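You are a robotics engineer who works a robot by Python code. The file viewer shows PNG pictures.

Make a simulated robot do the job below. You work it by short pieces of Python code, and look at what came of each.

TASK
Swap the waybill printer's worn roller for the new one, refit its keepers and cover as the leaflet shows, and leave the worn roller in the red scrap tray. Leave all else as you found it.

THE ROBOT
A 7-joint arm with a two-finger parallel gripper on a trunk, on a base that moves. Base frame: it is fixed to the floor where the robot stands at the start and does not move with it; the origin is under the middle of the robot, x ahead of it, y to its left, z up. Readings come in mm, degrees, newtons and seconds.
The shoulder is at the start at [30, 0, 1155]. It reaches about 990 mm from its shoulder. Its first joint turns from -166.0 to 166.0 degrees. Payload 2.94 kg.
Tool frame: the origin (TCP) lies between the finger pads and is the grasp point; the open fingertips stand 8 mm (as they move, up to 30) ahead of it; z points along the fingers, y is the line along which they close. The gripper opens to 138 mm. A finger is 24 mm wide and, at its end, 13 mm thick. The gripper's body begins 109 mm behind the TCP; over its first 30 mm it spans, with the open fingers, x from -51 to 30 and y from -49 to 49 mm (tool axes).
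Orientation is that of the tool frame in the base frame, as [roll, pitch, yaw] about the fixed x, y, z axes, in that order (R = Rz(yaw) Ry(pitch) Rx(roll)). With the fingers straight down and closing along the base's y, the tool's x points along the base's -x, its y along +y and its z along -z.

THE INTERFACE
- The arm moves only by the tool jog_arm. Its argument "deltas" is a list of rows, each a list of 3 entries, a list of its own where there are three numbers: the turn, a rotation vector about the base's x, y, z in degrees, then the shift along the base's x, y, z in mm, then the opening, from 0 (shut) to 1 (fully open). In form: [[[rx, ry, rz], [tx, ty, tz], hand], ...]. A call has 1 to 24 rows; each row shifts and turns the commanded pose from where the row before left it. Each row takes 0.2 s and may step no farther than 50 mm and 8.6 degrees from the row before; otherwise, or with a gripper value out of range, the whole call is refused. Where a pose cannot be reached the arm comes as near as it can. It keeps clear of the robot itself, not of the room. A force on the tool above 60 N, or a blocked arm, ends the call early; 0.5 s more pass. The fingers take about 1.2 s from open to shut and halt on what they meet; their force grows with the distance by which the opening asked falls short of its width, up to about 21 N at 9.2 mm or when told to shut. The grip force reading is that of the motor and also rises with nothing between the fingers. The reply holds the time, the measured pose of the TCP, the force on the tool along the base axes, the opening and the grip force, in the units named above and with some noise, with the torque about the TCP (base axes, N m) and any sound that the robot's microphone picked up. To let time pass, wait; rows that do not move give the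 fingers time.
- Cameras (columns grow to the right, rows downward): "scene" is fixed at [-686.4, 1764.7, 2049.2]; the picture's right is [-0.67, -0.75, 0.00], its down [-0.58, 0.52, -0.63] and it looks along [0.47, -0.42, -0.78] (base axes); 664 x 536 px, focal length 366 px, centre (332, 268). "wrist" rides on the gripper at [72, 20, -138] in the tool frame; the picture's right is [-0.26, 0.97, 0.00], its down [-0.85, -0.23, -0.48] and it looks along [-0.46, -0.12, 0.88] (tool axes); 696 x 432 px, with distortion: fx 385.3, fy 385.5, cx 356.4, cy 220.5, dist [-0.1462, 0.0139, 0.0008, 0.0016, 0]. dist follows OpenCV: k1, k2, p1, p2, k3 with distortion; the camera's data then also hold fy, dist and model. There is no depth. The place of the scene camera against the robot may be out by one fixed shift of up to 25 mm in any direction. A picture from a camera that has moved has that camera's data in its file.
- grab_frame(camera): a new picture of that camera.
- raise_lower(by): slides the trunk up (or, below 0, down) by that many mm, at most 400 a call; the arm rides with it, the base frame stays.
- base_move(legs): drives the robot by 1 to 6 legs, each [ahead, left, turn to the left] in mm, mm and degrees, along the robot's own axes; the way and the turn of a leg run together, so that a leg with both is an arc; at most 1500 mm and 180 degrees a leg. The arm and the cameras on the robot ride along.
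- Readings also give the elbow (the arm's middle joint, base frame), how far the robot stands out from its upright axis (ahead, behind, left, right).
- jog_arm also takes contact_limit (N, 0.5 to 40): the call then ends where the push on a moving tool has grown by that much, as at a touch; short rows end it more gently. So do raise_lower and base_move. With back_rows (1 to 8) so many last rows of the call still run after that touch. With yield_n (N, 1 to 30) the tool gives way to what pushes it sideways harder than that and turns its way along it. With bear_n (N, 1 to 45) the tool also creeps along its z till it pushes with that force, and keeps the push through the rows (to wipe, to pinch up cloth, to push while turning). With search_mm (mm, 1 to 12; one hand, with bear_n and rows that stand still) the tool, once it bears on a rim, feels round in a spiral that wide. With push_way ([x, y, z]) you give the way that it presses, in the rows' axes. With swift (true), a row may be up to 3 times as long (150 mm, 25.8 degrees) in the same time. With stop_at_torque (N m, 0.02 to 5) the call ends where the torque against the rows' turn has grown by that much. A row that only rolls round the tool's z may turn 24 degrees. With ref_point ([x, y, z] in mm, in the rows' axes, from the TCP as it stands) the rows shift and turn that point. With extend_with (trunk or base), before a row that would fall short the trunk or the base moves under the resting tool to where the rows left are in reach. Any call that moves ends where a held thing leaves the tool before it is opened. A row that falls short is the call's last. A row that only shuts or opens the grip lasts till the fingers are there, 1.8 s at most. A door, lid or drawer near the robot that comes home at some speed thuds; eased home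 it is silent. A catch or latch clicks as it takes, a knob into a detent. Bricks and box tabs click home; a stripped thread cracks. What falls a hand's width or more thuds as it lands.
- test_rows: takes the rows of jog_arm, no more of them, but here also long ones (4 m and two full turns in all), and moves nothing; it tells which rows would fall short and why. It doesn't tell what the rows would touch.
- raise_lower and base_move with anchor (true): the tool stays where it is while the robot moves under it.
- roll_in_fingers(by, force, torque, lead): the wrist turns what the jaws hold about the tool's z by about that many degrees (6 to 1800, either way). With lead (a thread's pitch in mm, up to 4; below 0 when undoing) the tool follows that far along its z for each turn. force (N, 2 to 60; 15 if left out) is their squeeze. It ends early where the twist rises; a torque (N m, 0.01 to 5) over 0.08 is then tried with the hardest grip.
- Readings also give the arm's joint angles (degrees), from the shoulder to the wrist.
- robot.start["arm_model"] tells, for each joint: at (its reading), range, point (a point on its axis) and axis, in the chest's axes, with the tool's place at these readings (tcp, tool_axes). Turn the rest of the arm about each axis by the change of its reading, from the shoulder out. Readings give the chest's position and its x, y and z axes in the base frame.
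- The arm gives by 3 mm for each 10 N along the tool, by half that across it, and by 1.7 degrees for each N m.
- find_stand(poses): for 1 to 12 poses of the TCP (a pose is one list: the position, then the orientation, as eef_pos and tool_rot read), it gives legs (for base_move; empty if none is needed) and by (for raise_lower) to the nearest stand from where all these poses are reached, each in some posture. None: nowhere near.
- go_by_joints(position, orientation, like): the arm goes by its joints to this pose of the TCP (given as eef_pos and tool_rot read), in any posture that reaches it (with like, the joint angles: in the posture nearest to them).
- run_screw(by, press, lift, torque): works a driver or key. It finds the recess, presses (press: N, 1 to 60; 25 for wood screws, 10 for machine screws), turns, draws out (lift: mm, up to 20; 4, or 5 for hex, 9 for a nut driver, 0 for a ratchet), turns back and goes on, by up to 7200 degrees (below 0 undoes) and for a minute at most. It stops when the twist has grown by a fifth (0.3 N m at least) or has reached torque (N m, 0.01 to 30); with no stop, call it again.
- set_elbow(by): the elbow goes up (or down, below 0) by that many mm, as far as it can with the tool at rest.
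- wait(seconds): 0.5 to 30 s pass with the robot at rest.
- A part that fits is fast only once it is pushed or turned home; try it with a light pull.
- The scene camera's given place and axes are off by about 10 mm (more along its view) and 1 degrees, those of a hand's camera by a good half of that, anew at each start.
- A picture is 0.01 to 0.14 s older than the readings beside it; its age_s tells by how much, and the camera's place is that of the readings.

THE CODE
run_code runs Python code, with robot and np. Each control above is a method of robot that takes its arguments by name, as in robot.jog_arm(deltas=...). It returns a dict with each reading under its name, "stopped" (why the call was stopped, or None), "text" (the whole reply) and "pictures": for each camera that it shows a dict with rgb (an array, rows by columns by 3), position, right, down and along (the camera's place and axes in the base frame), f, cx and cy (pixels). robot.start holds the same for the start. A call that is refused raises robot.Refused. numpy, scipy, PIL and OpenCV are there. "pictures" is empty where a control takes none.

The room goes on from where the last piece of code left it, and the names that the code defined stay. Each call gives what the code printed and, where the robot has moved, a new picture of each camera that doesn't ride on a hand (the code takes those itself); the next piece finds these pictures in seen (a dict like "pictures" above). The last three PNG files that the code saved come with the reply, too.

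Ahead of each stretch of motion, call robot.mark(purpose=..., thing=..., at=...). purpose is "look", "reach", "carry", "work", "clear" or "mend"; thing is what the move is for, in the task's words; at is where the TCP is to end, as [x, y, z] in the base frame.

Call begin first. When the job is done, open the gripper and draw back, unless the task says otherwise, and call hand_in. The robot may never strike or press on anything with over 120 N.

Request:
begin()

```text
The code runs in /workdir/runs/start0.
t: 0.0
eef_pos: [417.5, -60.4, 1019.8]
tool_rot: [-180.0, 0.0, -180.0]
wrist_force: [0.8, 0.9, 0.1]
moment: [0.0, 0.0, 0.0]
opening: 138.1
grip_force: 0.0
joint angles: [9.7, 12.0, 0.9, 120.0, -0.3, 47.9, -8.6]
elbow: [138.2, -20.5, 1499.4]
trunk travel left (down, up): [-375.0, 79.0]
robot x, y, heading: [-0.6, -1.7, -0.2]
stands out: [468.0, 283.0, 287.0, 283.0]
chest position: [-0.3, -0.4, 1155.5]
chest axes: [[1.0, 0.0, 0.0], [0.0, 1.0, 0.0], [0.0, 0.0, 1.0]]
at 0 s; pictures: scene
```

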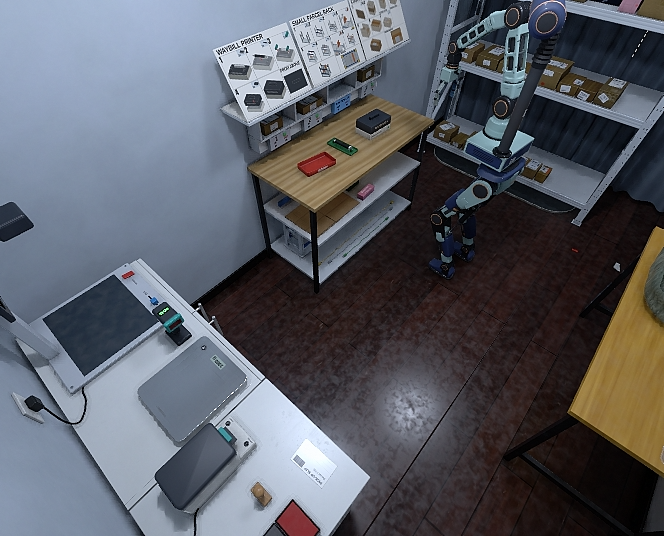

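```python
from PIL import Image
import cv2
print(robot.start.keys())
print(robot.start['arm_model'])
p=robot.start['pictures']['scene']
print({k:v for k,v in p.items() if k!='rgb'})
im=Image.fromarray(p['rgb'])
im.crop((200,0,470,230)).resize((1350,1150),Image.LANCZOS).save('s0.png')
w=robot.grab_frame(camera='wrist')
print(w['text'])
pw=w['pictures']['wrist']
print({k:v for k,v in pw.items() if k!='rgb'})
Image.fromarray(pw['rgb']).resize((1392,864),Image.LANCZOS).save('w0.png')
```

```text
dict_keys(['stopped', 'text', 't', 'eef_pos', 'tool_rot', 'wrist_force', 'moment', 'opening', 'grip_force', 'joint angles', 'elbow', 'trunk travel left (down, up)', 'robot x, y, heading', 'stands out', 'chest position', 'chest axes', 'pictures', 'arm_model'])
{'at': [9.65, 12.04, 0.92, 120.04, -0.26, 47.92, -8.57], 'range': [[-164.0, 164.0], [-84.0, 118.0], [-147.0, 147.0], [2.0, 147.0], [-164.0, 164.0], [-115.0, 115.0], [-172.0, 172.0]], 'point': [[30.0, 0.0, -140.0], [30.0, 0.0, 0.0], [52.2, -3.8, 105.6], [137.1, -17.7, 345.0], [241.9, -33.6, 295.3], [416.6, -60.0, 135.8], [416.6, -60.0, 65.8]], 'axis': [[0.0, 0.0, -1.0], [0.1677, 0.9858, 0.0], [0.2056, -0.035, 0.978], [0.1522, 0.9883, 0.0033], [0.7339, -0.1108, -0.6702], [0.1492, 0.9888, -0.0001], [0.0, -0.0001, -1.0]], 'slides': [False, False, False, False, False, False, False], 'tcp': [416.6, -60.0, -136.2], 'tool_axes': [[-1.0, 0.0001, 0.0], [0.0001, 1.0, -0.0001], [0.0, -0.0001, -1.0]]}
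{'position': array([-686.4, 1764.7, 2049.2]), 'right': array([-0.6653, -0.7466,  0.    ]), 'down': array([-0.5825,  0.5191, -0.6254]), 'along': array([ 0.4669, -0.4161, -0.7803]), 'f': 366.4, 'cx': 332.0, 'cy': 268.0, 'age_s': 0.07}
taken
{'position': array([ 344. ,  -39.3, 1156.8]), 'right': array([ 0.2623,  0.9651, -0.    ]), 'down': array([ 0.8497, -0.2308,  0.4741]), 'along': array([ 0.4574, -0.1243, -0.8805]), 'f': 385.3, 'cx': 356.4, 'cy': 220.5, 'fy': 385.5, 'dist': array([-0.1462,  0.0139,  0.0008,  0.0016,  0.    ]), 'model': 'radial', 'age_s': 0.053}
at 0 s; pictures: s0.png, w0.png
```

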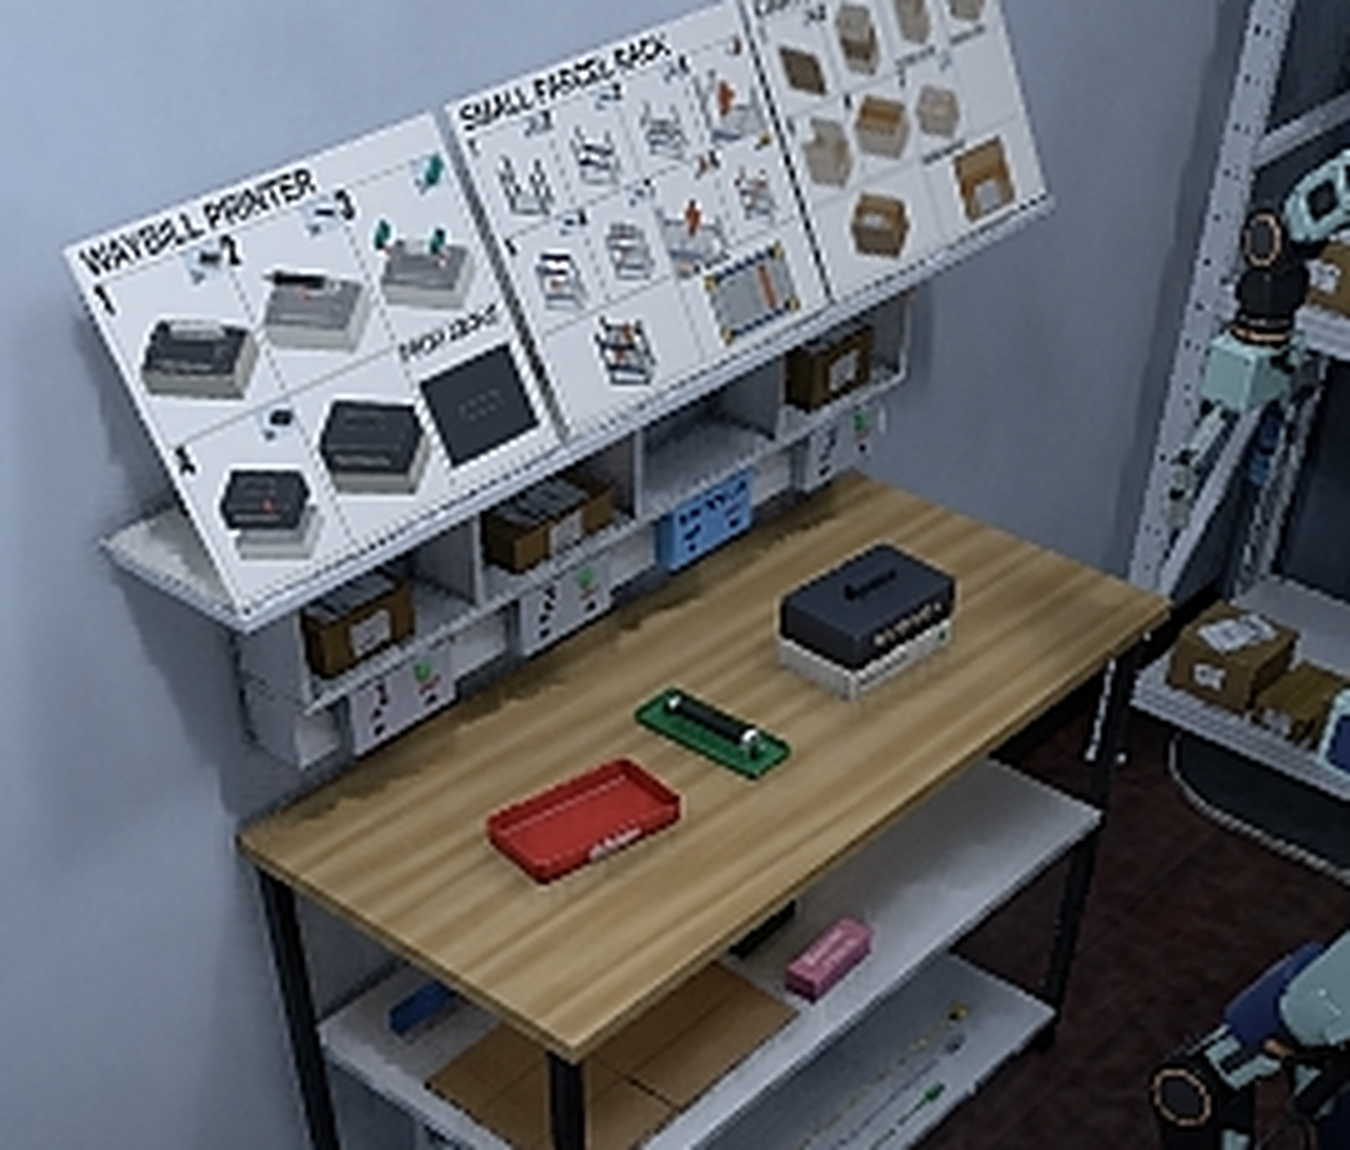

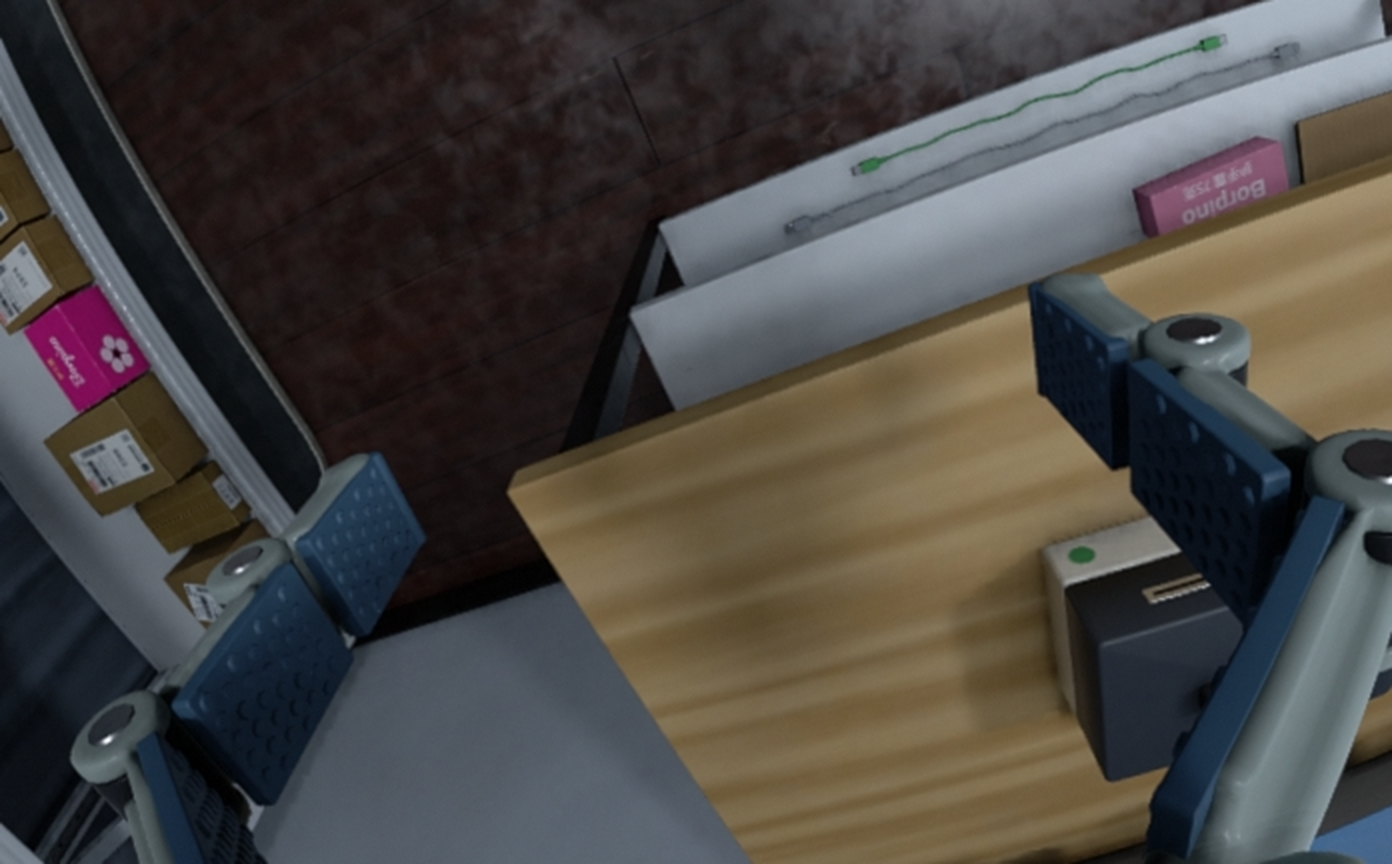

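```python
from scipy.spatial.transform import Rotation as Rot
np.set_printoptions(precision=1,suppress=True)
def ray(p,u,v):
    if 'dist' in p:
        K=np.array([[p['f'],0,p['cx']],[0,p['fy'],p['cy']],[0,0,1.]])
        x,y=cv2.undistortPointsIter(np.array([[[u,v]]],float),K,np.array(p['dist'],float),None,None,(3,100,1e-9))[0,0]
    else:
        x=(u-p['cx'])/p['f'];y=(v-p['cy'])/p['f']
    d=x*np.array(p['right'])+y*np.array(p['down'])+np.array(p['along'])
    return np.array(p['position'],float),d/np.linalg.norm(d)
def onz(p,u,v,z):
    o,d=ray(p,u,v);return o+d*(z-o[2])/d[2]
def tri(*obs):
    A=np.zeros((3,3));b=np.zeros(3);rs=[ray(*o) for o in obs]
    for o,d in rs:
        M=np.eye(3)-np.outer(d,d);A+=M;b+=M@o
    X=np.linalg.solve(A,b)
    return X,np.array([np.linalg.norm(np.cross(X-o,d)) for o,d in rs])
def proj(p,X):
    X=np.atleast_2d(np.array(X,float))-p['position']
    c=np.stack([X@p['right'],X@p['down'],X@p['along']],1)
    x=c[:,0]/c[:,2];y=c[:,1]/c[:,2]
    if 'dist' in p:
        k1,k2,p1,p2,k3=p['dist'];r2=x*x+y*y;s=1+k1*r2+k2*r2*r2
        x,y=x*s+2*p1*x*y+p2*(r2+2*x*x),y*s+p1*(r2+2*y*y)+2*p2*x*y
    return np.stack([p['f']*x+p['cx'],p.get('fy',p['f'])*y+p['cy']],1)
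S=lambda u,v:(p,u/5+200-.5,v/5-.5)
W=lambda u,v:(pw,u/2-.5,v/2-.5)
print('corner',tri(S(1170,605),W(510,490)))
print('cover top near right',tri(S(955,578),W(1100,645)))
print('cover top far right',tri(S(885,543),W(1110,780)))
print('green',tri(S(942,635),W(1081,554)))
for z in (760,780,800):
  print(z)
  for n,q in dict(c1=(1170,605),c2=(572,1045),c3=(238,838),c4=(855,470),tray1=(488,828),tray2=(545,878),tray3=(680,805),tray4=(625,765),g1=(637,715),g2=(757,778),g3=(790,750),g4=(675,688),prn=(853,700)).items(): print(n,onz(*S(*q),z))
```

```text
corner (array([ 534.6, -206.6,  796.5]), array([3.9, 3.9]))
cover top near right (array([660.7,  80.8, 880.8]), array([7.4, 7.4]))
cover top far right (array([774.4,  87.8, 882.9]), array([6.9, 6.9]))
green (array([655.4,  97.4, 815.1]), array([7.1, 7.1]))
760
c1 [ 574.9 -264.5  760. ]
c2 [442.5 884.3 760. ]
c3 [970.4 946.2 760. ]
c4 [1115.8 -217.5  760. ]
tray1 [793.  718.3 760. ]
tray2 [676.5 728.3 760. ]
tray3 [677.6 521.5 760. ]
tray4 [781.8 516.8 760. ]
g1 [852.4 435.8 760. ]
g2 [656.5 416.3 760. ]
g3 [671.8 346.3 760. ]
g4 [865.8 360.3 760. ]
prn [697.1 211.6 760. ]
780
c1 [ 555.3 -233.   780. ]
c2 [425. 898. 780.]
c3 [944.7 958.9 780. ]
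c4 [1087.8 -186.7  780. ]
tray1 [770.  734.6 780. ]
tray2 [655.3 744.3 780. ]
tray3 [656.5 540.7 780. ]
tray4 [759.1 536.2 780. ]
g1 [828.5 456.4 780. ]
g2 [635.7 437.2 780. ]
g3 [650.8 368.3 780. ]
g4 [841.7 382.  780. ]
prn [675.7 235.7 780. ]
800
c1 [ 535.8 -201.5  800. ]
c2 [407.5 911.6 800. ]
c3 [919.  971.6 800. ]
c4 [1059.8 -156.   800. ]
tray1 [747.1 750.8 800. ]
tray2 [634.2 760.4 800. ]
tray3 [635.3 560.  800. ]
tray4 [736.3 555.6 800. ]
g1 [804.6 477.  800. ]
g2 [614.8 458.2 800. ]
g3 [629.7 390.3 800. ]
g4 [817.6 403.8 800. ]
prn [654.2 259.8 800. ]
at 0 s; pictures: none, as the robot has not moved
```

```python
a=np.radians(6.8);ex=np.array([np.cos(a),np.sin(a),0]);ey=np.array([-np.sin(a),np.cos(a),0]);ez=np.array([0,0,1.])
def onplane(p,u,v,P,n):
    o,d=ray(p,u,v);return o+d*((P-o)@n)/(d@n)
for off in (10,40):
    Wp=np.array([922,969,797.])+off*ex
    b=onplane(*S(100,548),Wp,ex);print('shelf back',b)
    print('shelf front',onz(*S(245,622),b[2]),onz(*S(1055,205),b[2]))
    BL=onz(*S(240,610),b[2]);BR=onz(*S(560,440),b[2]);print(BL,BR)
    print('TL',onplane(*S(65,250),BL,ey),'TR',onplane(*S(435,113),BR,ey))
def T(yaw): return [180,0,180+yaw]
print(robot.find_stand(poses=[[710,170,830]+T(7),[690,655,830]+T(7),[715,430,830]+T(7),[720,-20,880]+T(7)]))
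im.crop((205,15,320,130)).resize((1150,1150),Image.BICUBIC).save('s1.png')
im.crop((290,95,410,185)).resize((1440,1080),Image.BICUBIC).save('s2.png')
```

```text
shelf back [ 922.8 1047.1 1162.4]
shelf front [ 720.3 1017.7 1162.4] [ 865.6 -267.6 1162.4]
[ 740.5 1009.7 1162.4] [ 799.2  581.5 1162.4]
TL [ 890.3 1027.5 1426.4] TR [ 945.6  599.  1423.5]
shelf back [ 954.7 1032.8 1144.8]
shelf front [ 748.1 1002.9 1144.8] [ 896.4 -307.9 1144.8]
[ 768.8  994.7 1144.8] [ 828.6  558.1 1144.8]
TL [ 921.6 1012.9 1414.1] TR [ 977.9  575.9 1411.1]
{'stopped': None, 'text': 'legs: [[150.0, 300.0, 0.0]]\nby: 0.0', 'legs': [[150.0, 300.0, 0.0]], 'by': 0.0, 'pictures': {}}
at 0 s; pictures: scene, s1.png, s2.png
```

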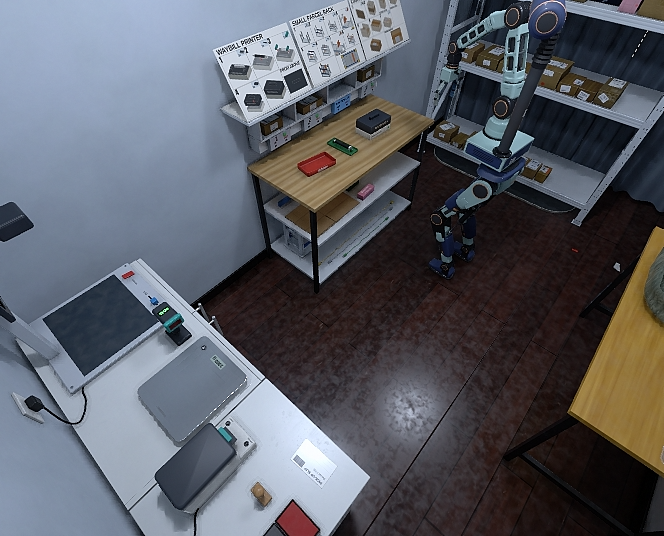

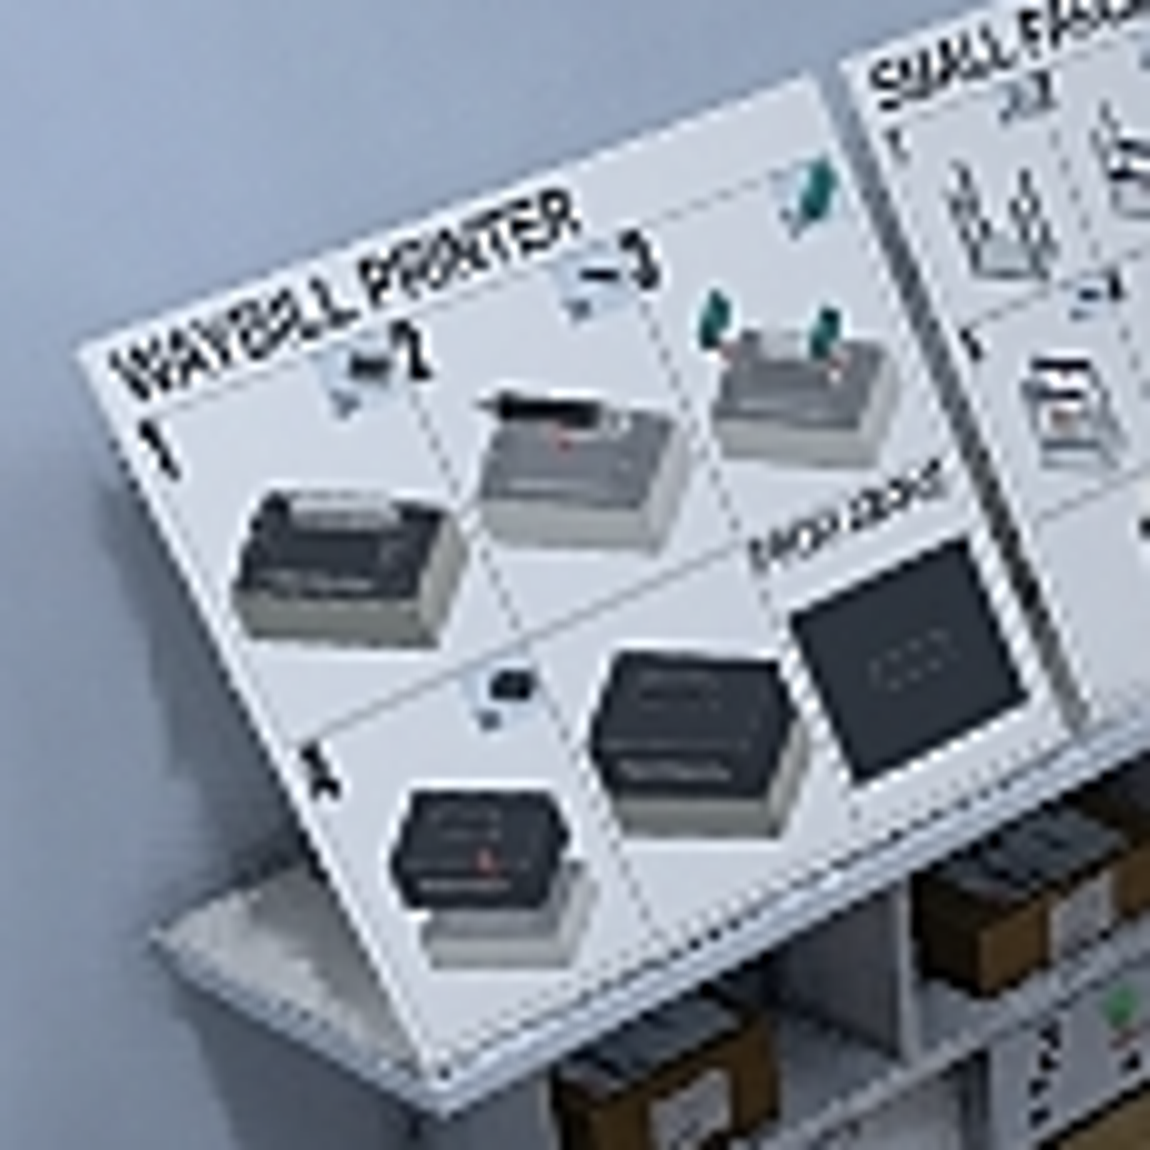

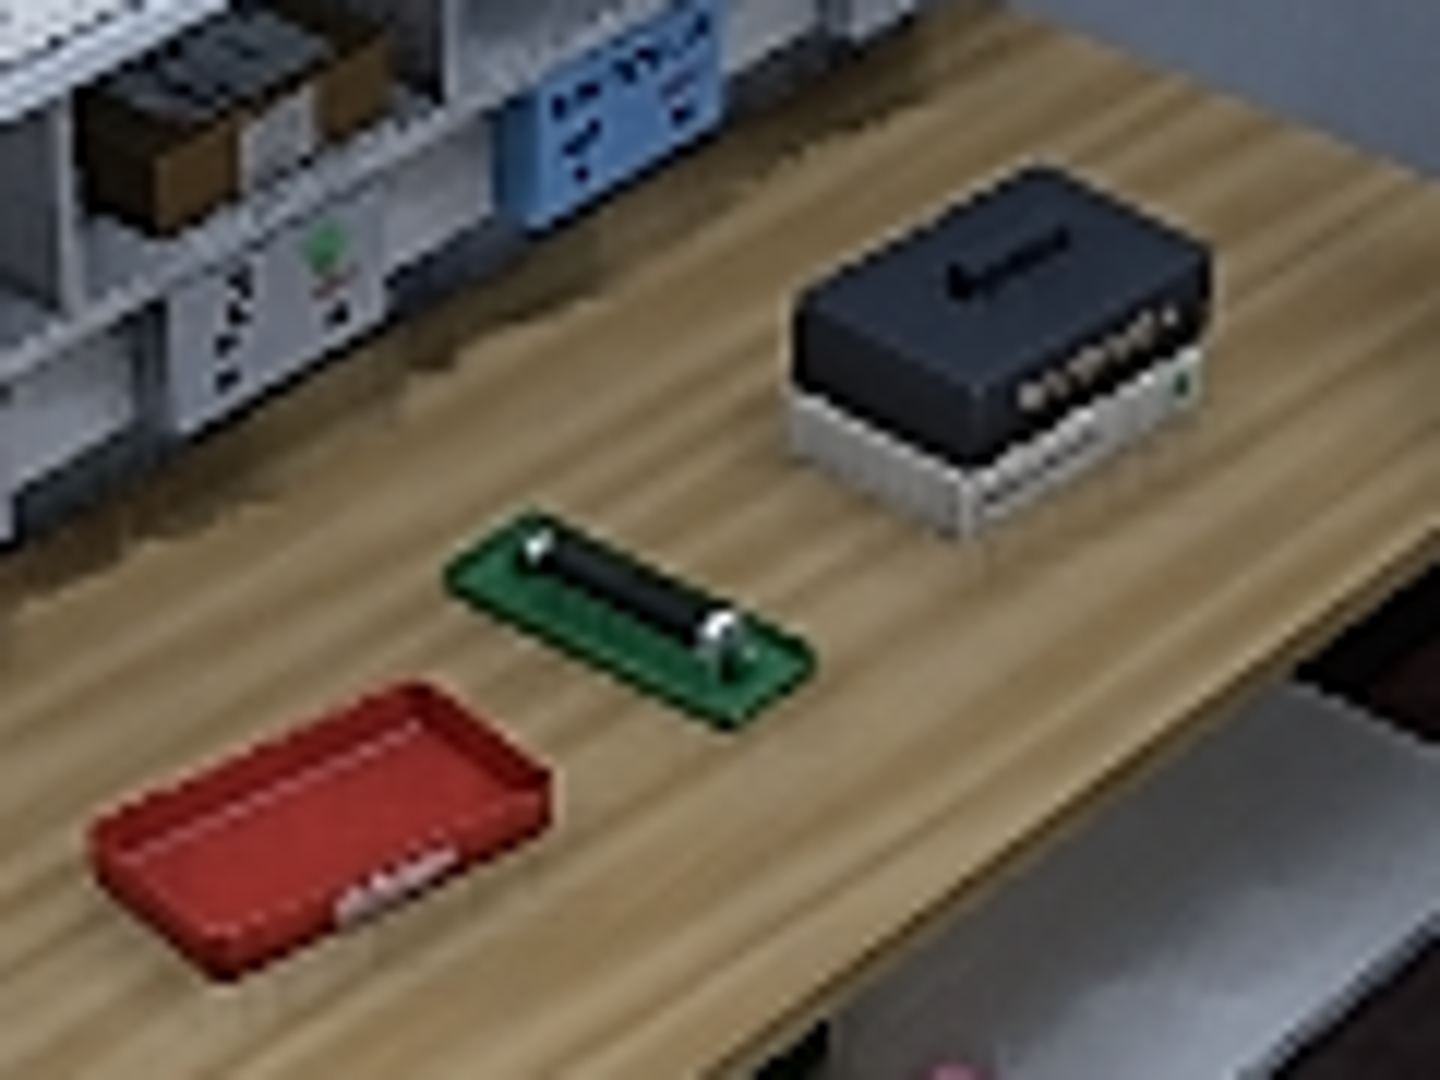

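```python
robot.mark(purpose='reach',thing='waybill printer',at=[552,268,1020])
r=robot.base_move(legs=[[148,270,7]])
print(r['text'])
def shot(name=None,scale=2,flip=True):
    w=robot.grab_frame(camera='wrist');q=w['pictures']['wrist']
    if name:
        I=Image.fromarray(q['rgb']).resize((696*scale,432*scale),Image.LANCZOS)
        I.save(name)
    return q
p1=shot('w1.png')
print({k:v for k,v in p1.items() if k!='rgb'})
```

```text
t: 3.0
eef_pos: [548.7, 264.2, 1018.5]
tool_rot: [-179.9, 0.0, -173.2]
wrist_force: [0.1, -0.5, -0.2]
moment: [0.0, -0.04, 0.01]
opening: 138.1
grip_force: 0.1
joint angles: [9.6, 12.0, 0.9, 120.0, -0.3, 47.9, -8.6]
elbow: [265.0, 274.3, 1498.9]
trunk travel left (down, up): [-375.0, 79.0]
robot x, y, heading: [129.8, 272.1, 6.8]
stands out: [467.0, 283.0, 287.0, 283.0]
chest position: [127.9, 273.2, 1155.6]
chest axes: [[0.9927, 0.121, 0.0003], [-0.121, 0.9927, 0.0003], [-0.0002, -0.0003, 1.0]]
{'position': array([ 475.7,  275.1, 1156.4]), 'right': array([0.1, 1. , 0. ]), 'down': array([ 0.9, -0.1,  0.5]), 'along': array([ 0.5, -0.1, -0.9]), 'f': 385.3, 'cx': 356.4, 'cy': 220.5, 'fy': 385.5, 'dist': array([-0.1,  0. ,  0. ,  0. ,  0. ]), 'model': 'radial', 'age_s': 0.028}
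at 3 s; pictures: scene, w1.png
```

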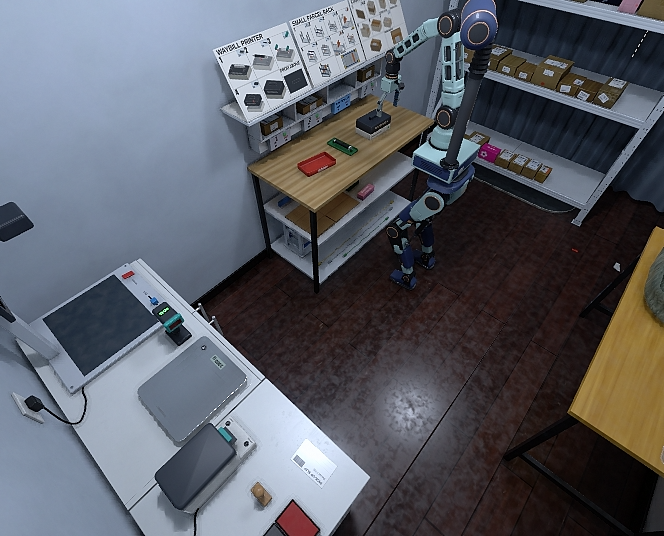

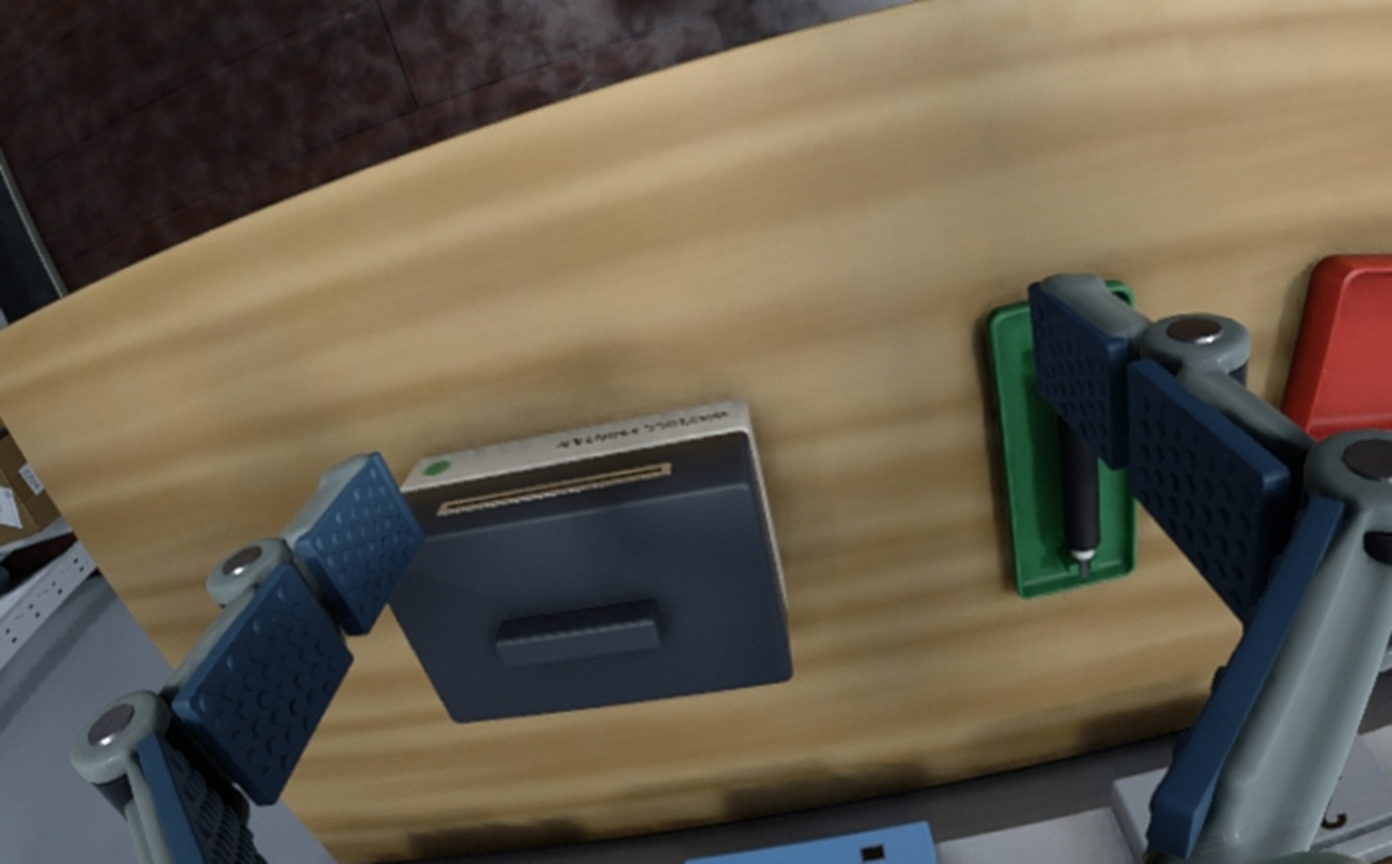

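```python
np.set_printoptions(precision=2,suppress=True)
def Q(q,u,v,s=2): return (q,(u+.5)/s-.5,(v+.5)/s-.5)
print('green',tri(Q(pw,1081,554),Q(p1,436,467)))
print('far right',tri(Q(pw,1110,781),Q(p1,455,723)))
print('base corner bottom',tri(Q(pw,1043,548),Q(p1,420,458)))
print('slot right',tri(Q(pw,1148,602),Q(p1,437,516)))
for z in (880,):
  for q in [(455,723),(793,679),(749,483),(503,669),(661,644),(497,641),(657,617)]: print(q,onz(*Q(p1,*q),z))
for q in [(420,458),(745,400),(990,312),(1130,280),(1137,572),(1020,598),(0,330),(920,0)]: print(q,onz(*Q(p1,*q),797))
def pose(r=None):
    r=r or last
    return np.array(r['eef_pos'],float),Rot.from_euler('xyz',r['tool_rot'],degrees=True)
last=r
cmdP,cmdR=pose(r);cmdH=1.0
def Rdown(yaw,tilt=0,side=0):
    # yaw about z; tilt>0: fingers point forward (tool -x side); 
    return Rot.from_euler('z',yaw,degrees=True)*Rot.from_euler('y',-tilt,degrees=True)*Rot.from_euler('x',side,degrees=True)*Rot.from_euler('y',180,degrees=True)
print(Rdown(6.8).as_euler('xyz',degrees=True))
def plan(way,step=40,astep=7.5,P0=None,R0=None,H0=None):
    P=cmdP.copy() if P0 is None else P0;R=cmdR if R0 is None else R0;H=cmdH if H0 is None else H0;rows=[]
    for w in way:
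        P1=np.array(w[0],float);R1=w[1] if w[1] is not None else R;H1=w[2] if len(w)>2 and w[2] is not None else H
        st=w[3] if len(w)>3 else step
        rv=(R1*R.inv()).as_rotvec(degrees=True);d=P1-P
        n=max(1,int(np.ceil(max(np.linalg.norm(d)/st,np.linalg.norm(rv)/astep)-1e-6)))
        for i in range(n): rows.append([(rv/n).tolist(),(d/n).tolist(),float(H+(H1-H)*(i+1)/n)])
        P,R,H=P1,R1,H1
    return rows,(P,R,H)
Rl=Rdown(28,48)
cam=np.array([480,620,1400.])
Pl=cam-Rl.apply([72,20,-138]);print(Pl,Rl.apply([-.46,-.12,.88]),(np.array([860,795,1290])-cam)/np.linalg.norm(np.array([860,795,1290])-cam))
rows,_=plan([(Pl,Rl,1)]);print(len(rows));print(robot.test_rows(deltas=rows)['text'])
```

```text
green (array([656.15,  98.65, 805.87]), array([1.31, 1.31]))
far right (array([777.09,  89.8 , 875.09]), array([0.86, 0.86]))
base corner bottom (array([659.  ,  81.96, 788.4 ]), array([0.6, 0.6]))
slot right (array([656.24, 115.79, 855.92]), array([1.45, 1.45]))
(455, 723) [773.03  92.4  880.  ]
(793, 679) [762.78 273.53 880.  ]
(749, 483) [645.68 265.63 880.  ]
(503, 669) [736.73 130.8  880.  ]
(661, 644) [729.96 212.71 880.  ]
(497, 641) [718.   133.38 880.  ]
(657, 617) [712.82 213.94 880.  ]
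(420, 458) [655.33  86.12 797.  ]
(745, 400) [646.67 266.86 797.  ]
(990, 312) [615.76 393.58 797.  ]
(1130, 280) [607.46 466.06 797.  ]
(1137, 572) [796.53 492.71 797.  ]
(1020, 598) [803.88 418.18 797.  ]
(0, 330) [ 535.06 -153.69  797.  ]
(920, 0) [469.51 364.74 797.  ]
[-180.     0.  -173.2]
[ 622.48  673.11 1361.17] [ 0.91  0.35 -0.25] [ 0.88  0.4  -0.25]
14
every row is in reach
at 3 s; pictures: scene
```

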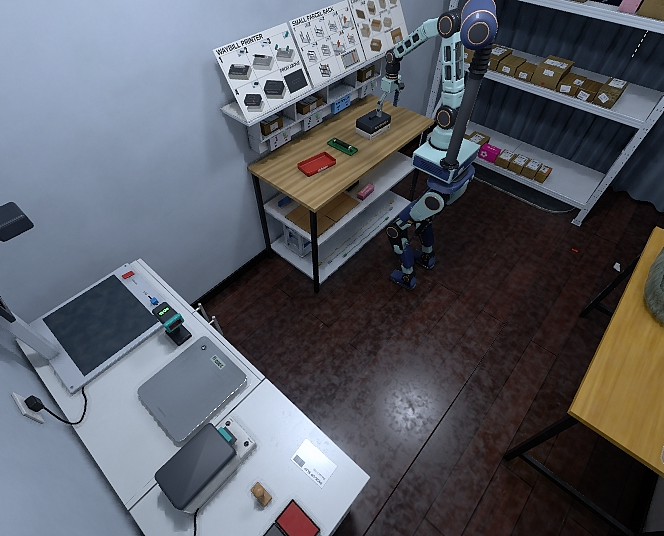

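```python
def go(way,step=40,astep=7.5,hold=0,quiet=False,**kw):
    global cmdP,cmdR,cmdH,last
    rows,(P,R,H)=plan(way,step,astep)
    rows+= [[[0,0,0],[0,0,0],H]]*hold
    assert len(rows)<=24,len(rows)
    r=robot.jog_arm(deltas=rows,**kw);last=r
    mP,mR=pose(r)
    if r['stopped'] or kw.get('bear_n') or kw.get('yield_n'): cmdP,cmdR,cmdH=mP,mR,H
    else: cmdP,cmdR,cmdH=P,R,H
    if not quiet: brief(r)
    return r
def brief(r):
    keep=[l for l in r['text'].split('\n') if not l.startswith(('elbow','trunk','robot x','stands','chest'))]
    print(' | '.join(keep),'| stopped:',r['stopped'])
robot.mark(purpose='look',thing='leaflet',at=Pl.tolist())
r=go([(Pl,Rl,1)],step=48,astep=8)
pl=shot()
Image.fromarray(pl['rgb']).rotate(180).resize((696*3,432*3),Image.LANCZOS).save('l.png')
```

```text
t: 6.3 | eef_pos: [625.1, 674.3, 1360.5] | tool_rot: [-180.0, 47.9, -151.8] | wrist_force: [0.4, 1.1, 0.7] | moment: [0.0, 0.03, -0.02] | opening: 138.1 | grip_force: 0.0 | joint angles: [-15.9, 5.8, 25.9, 85.0, -23.9, 45.9, 29.3] | joints allow a turn about the tool's z of: [140.0, -200.0] | stopped: None
at 6 s; pictures: scene
```

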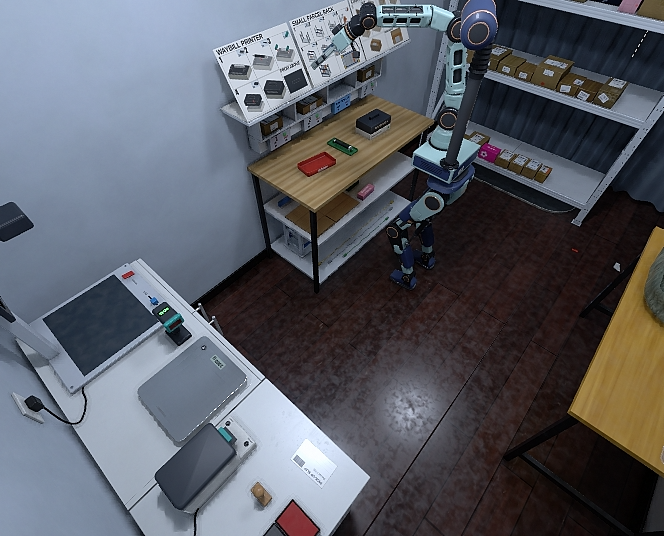

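View /workdir/runs/start0/l.png

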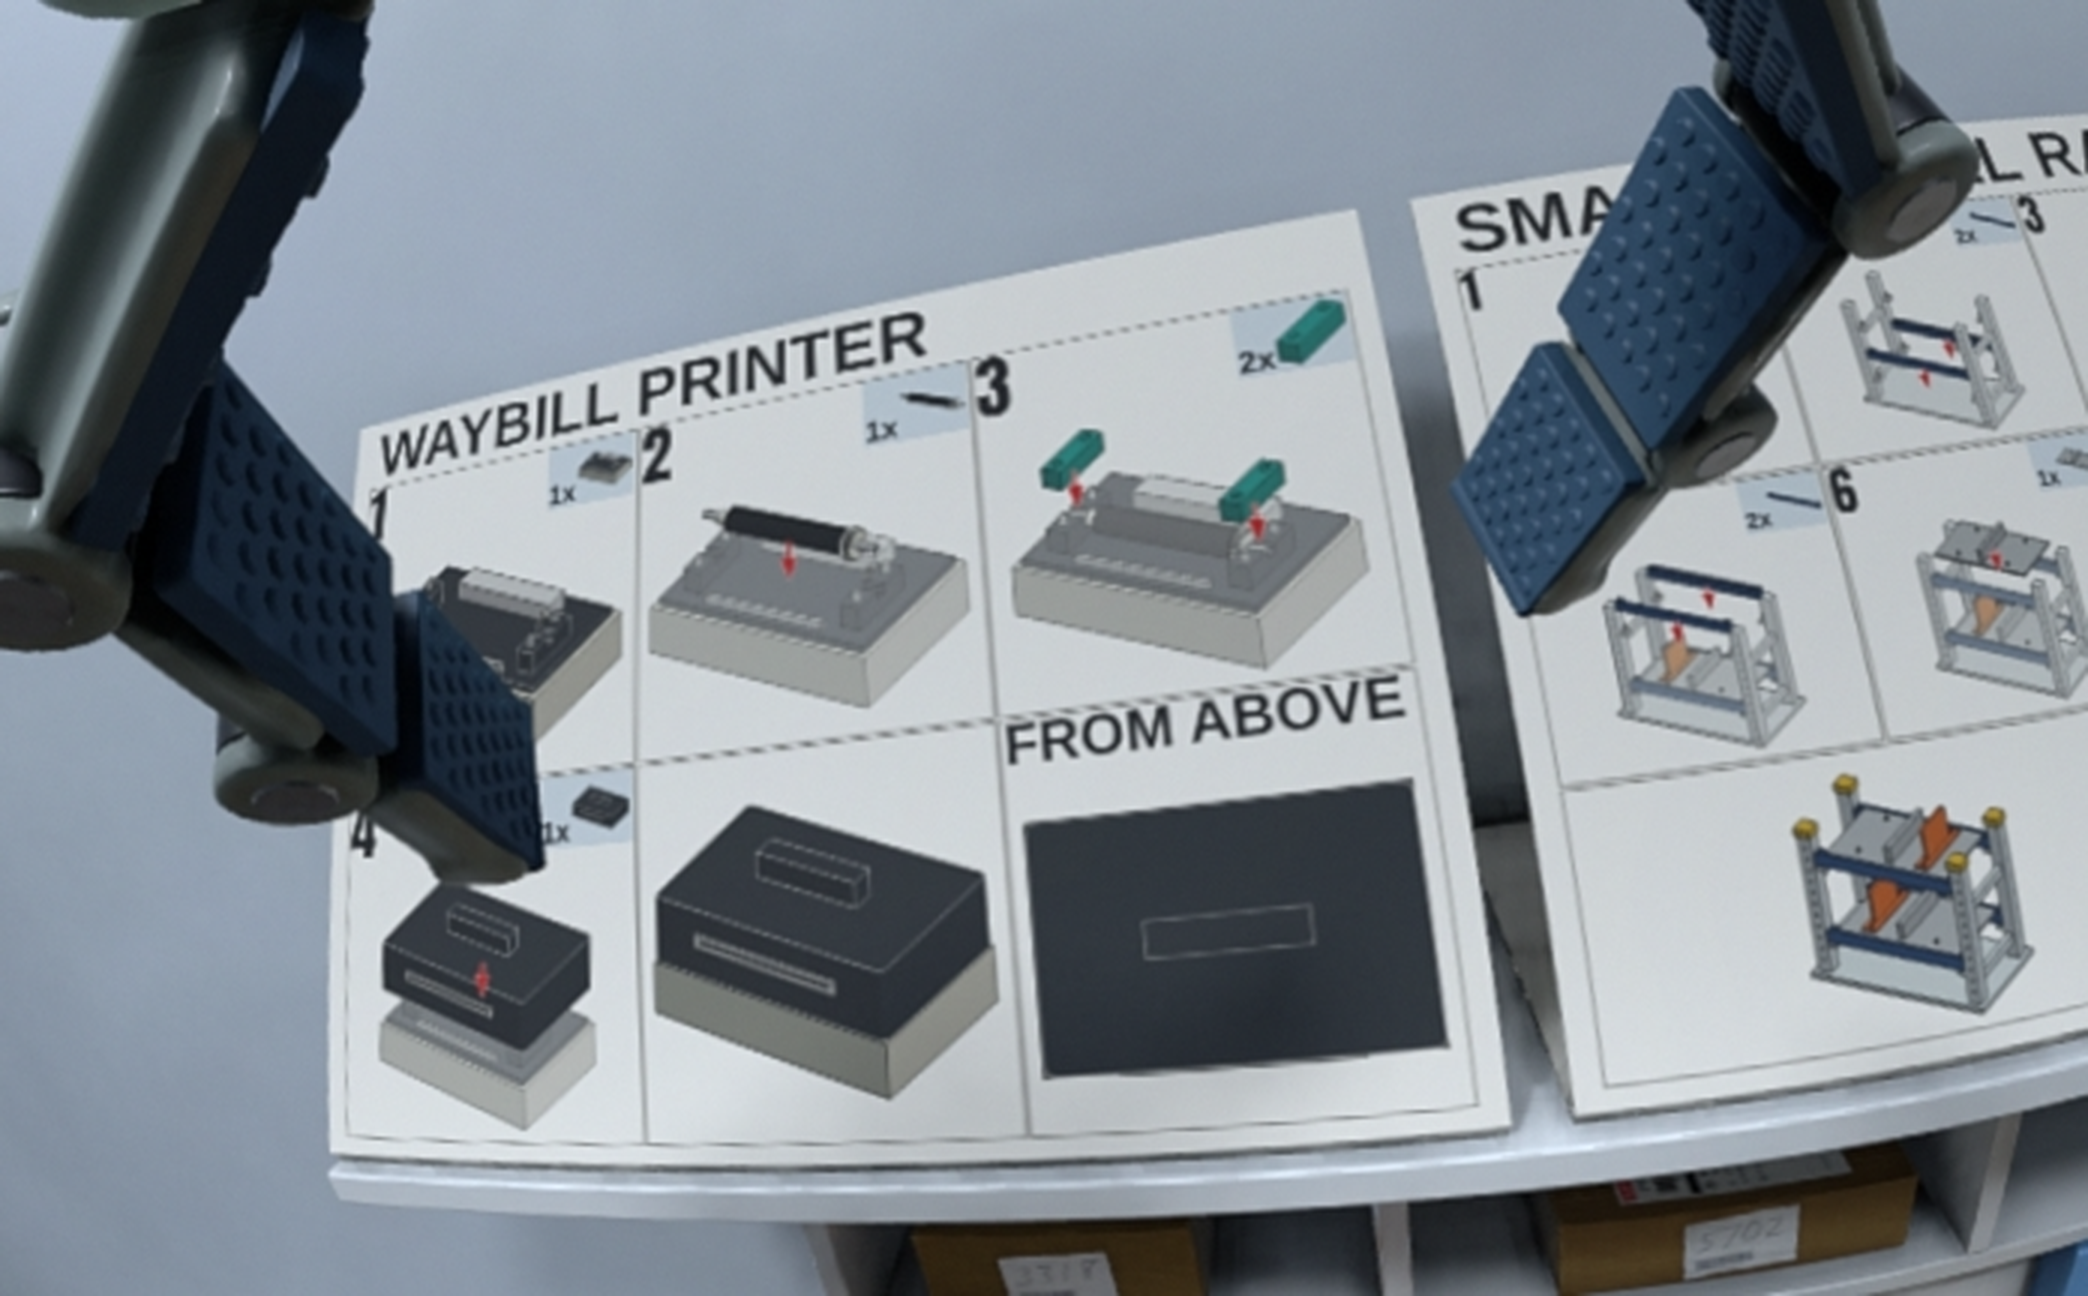

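```python
def avg(n=6):
    qs=[shot() for i in range(n)]
    q=dict(qs[-1]);q['rgb']=np.mean([x['rgb'].astype(float) for x in qs],0).round().astype(np.uint8)
    for k in ('position','right','down','along'): q[k]=np.mean([x[k] for x in qs],0)
    return q
pl=avg(8)
I=Image.fromarray(pl['rgb']).rotate(180)
I.crop((205,90,465,245)).resize((260*7,155*7),Image.BICUBIC).save('l2.png')
L=lambda u,v:(pl,695-((u+.5)/3-.5),431-((v+.5)/3-.5))
print(tri(L(330,1155),S(240,610)),tri(L(1510,1125),S(560,440)),tri(L(1357,210),S(435,113)),tri(L(330,1172),S(245,622)))
```

```text
(array([ 712.95, 1020.27, 1169.45]), array([8.73, 8.73])) (array([ 755.36,  610.68, 1180.03]), array([7.7, 7.7])) (array([ 917.63,  623.25, 1427.26]), array([8.16, 8.16])) (array([ 709.02, 1020.54, 1161.74]), array([6.68, 6.68]))
at 6 s; pictures: l2.png
```

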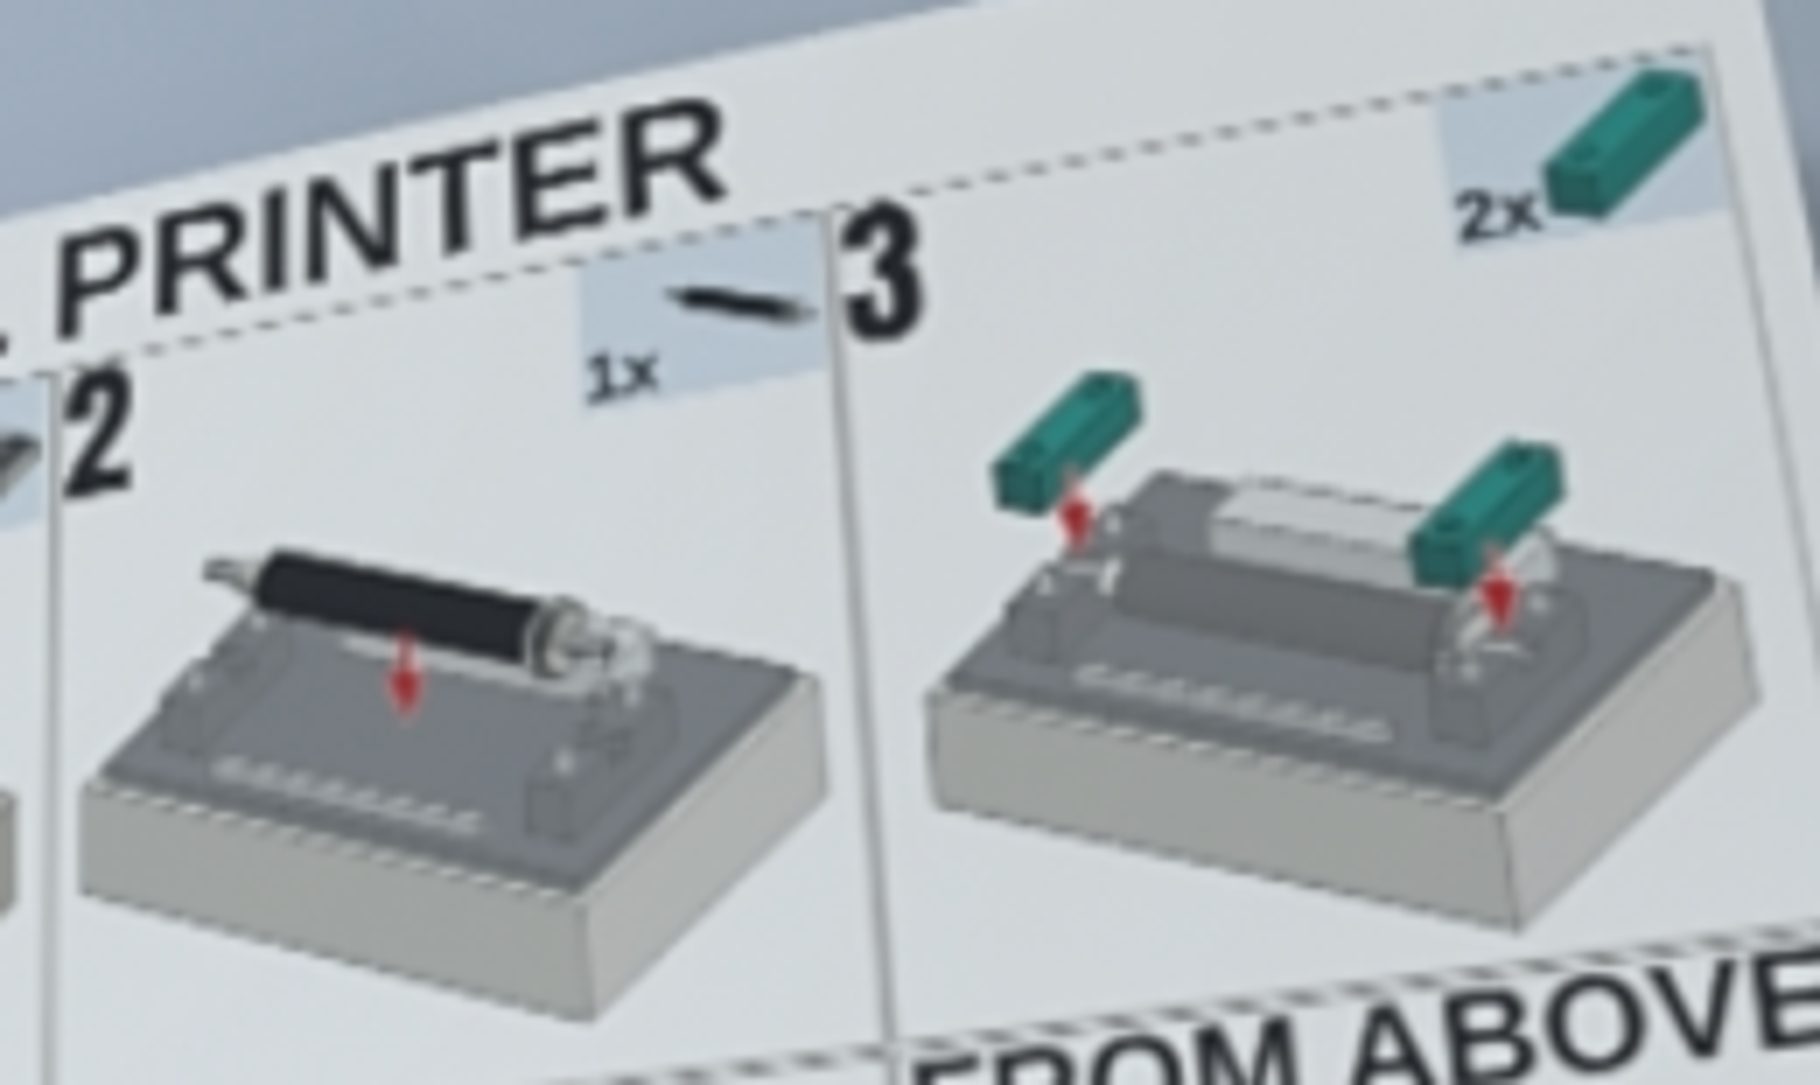

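```python
robot.mark(purpose='reach',thing='cover',at=[700,172,965])
way=[([700,172,965],Rdown(93),0.6)]
rows,_=plan(way,45,7.5);print(robot.test_rows(deltas=rows)['text'])
r=go(way,step=45)
p2=avg(4)
def show(q,name,box=None,s=2):
    I=Image.fromarray(q['rgb'])
    if box: I=I.crop(box)
    I.resize((I.width*s,I.height*s),Image.BICUBIC).save(name)
show(p2,'w.png')
```

```text
every row is in reach
t: 10.5 | eef_pos: [699.7, 173.1, 965.8] | tool_rot: [180.0, 0.2, -86.9] | wrist_force: [-0.2, -0.4, 0.7] | moment: [-0.01, -0.01, 0.0] | opening: 83.1 | grip_force: 0.0 | joint angles: [21.5, 38.2, 5.1, 88.2, -3.6, 53.8, -101.5] | joints allow a turn about the tool's z of: [310.0, -110.0] | stopped: None
at 10 s; pictures: scene, w.png
```

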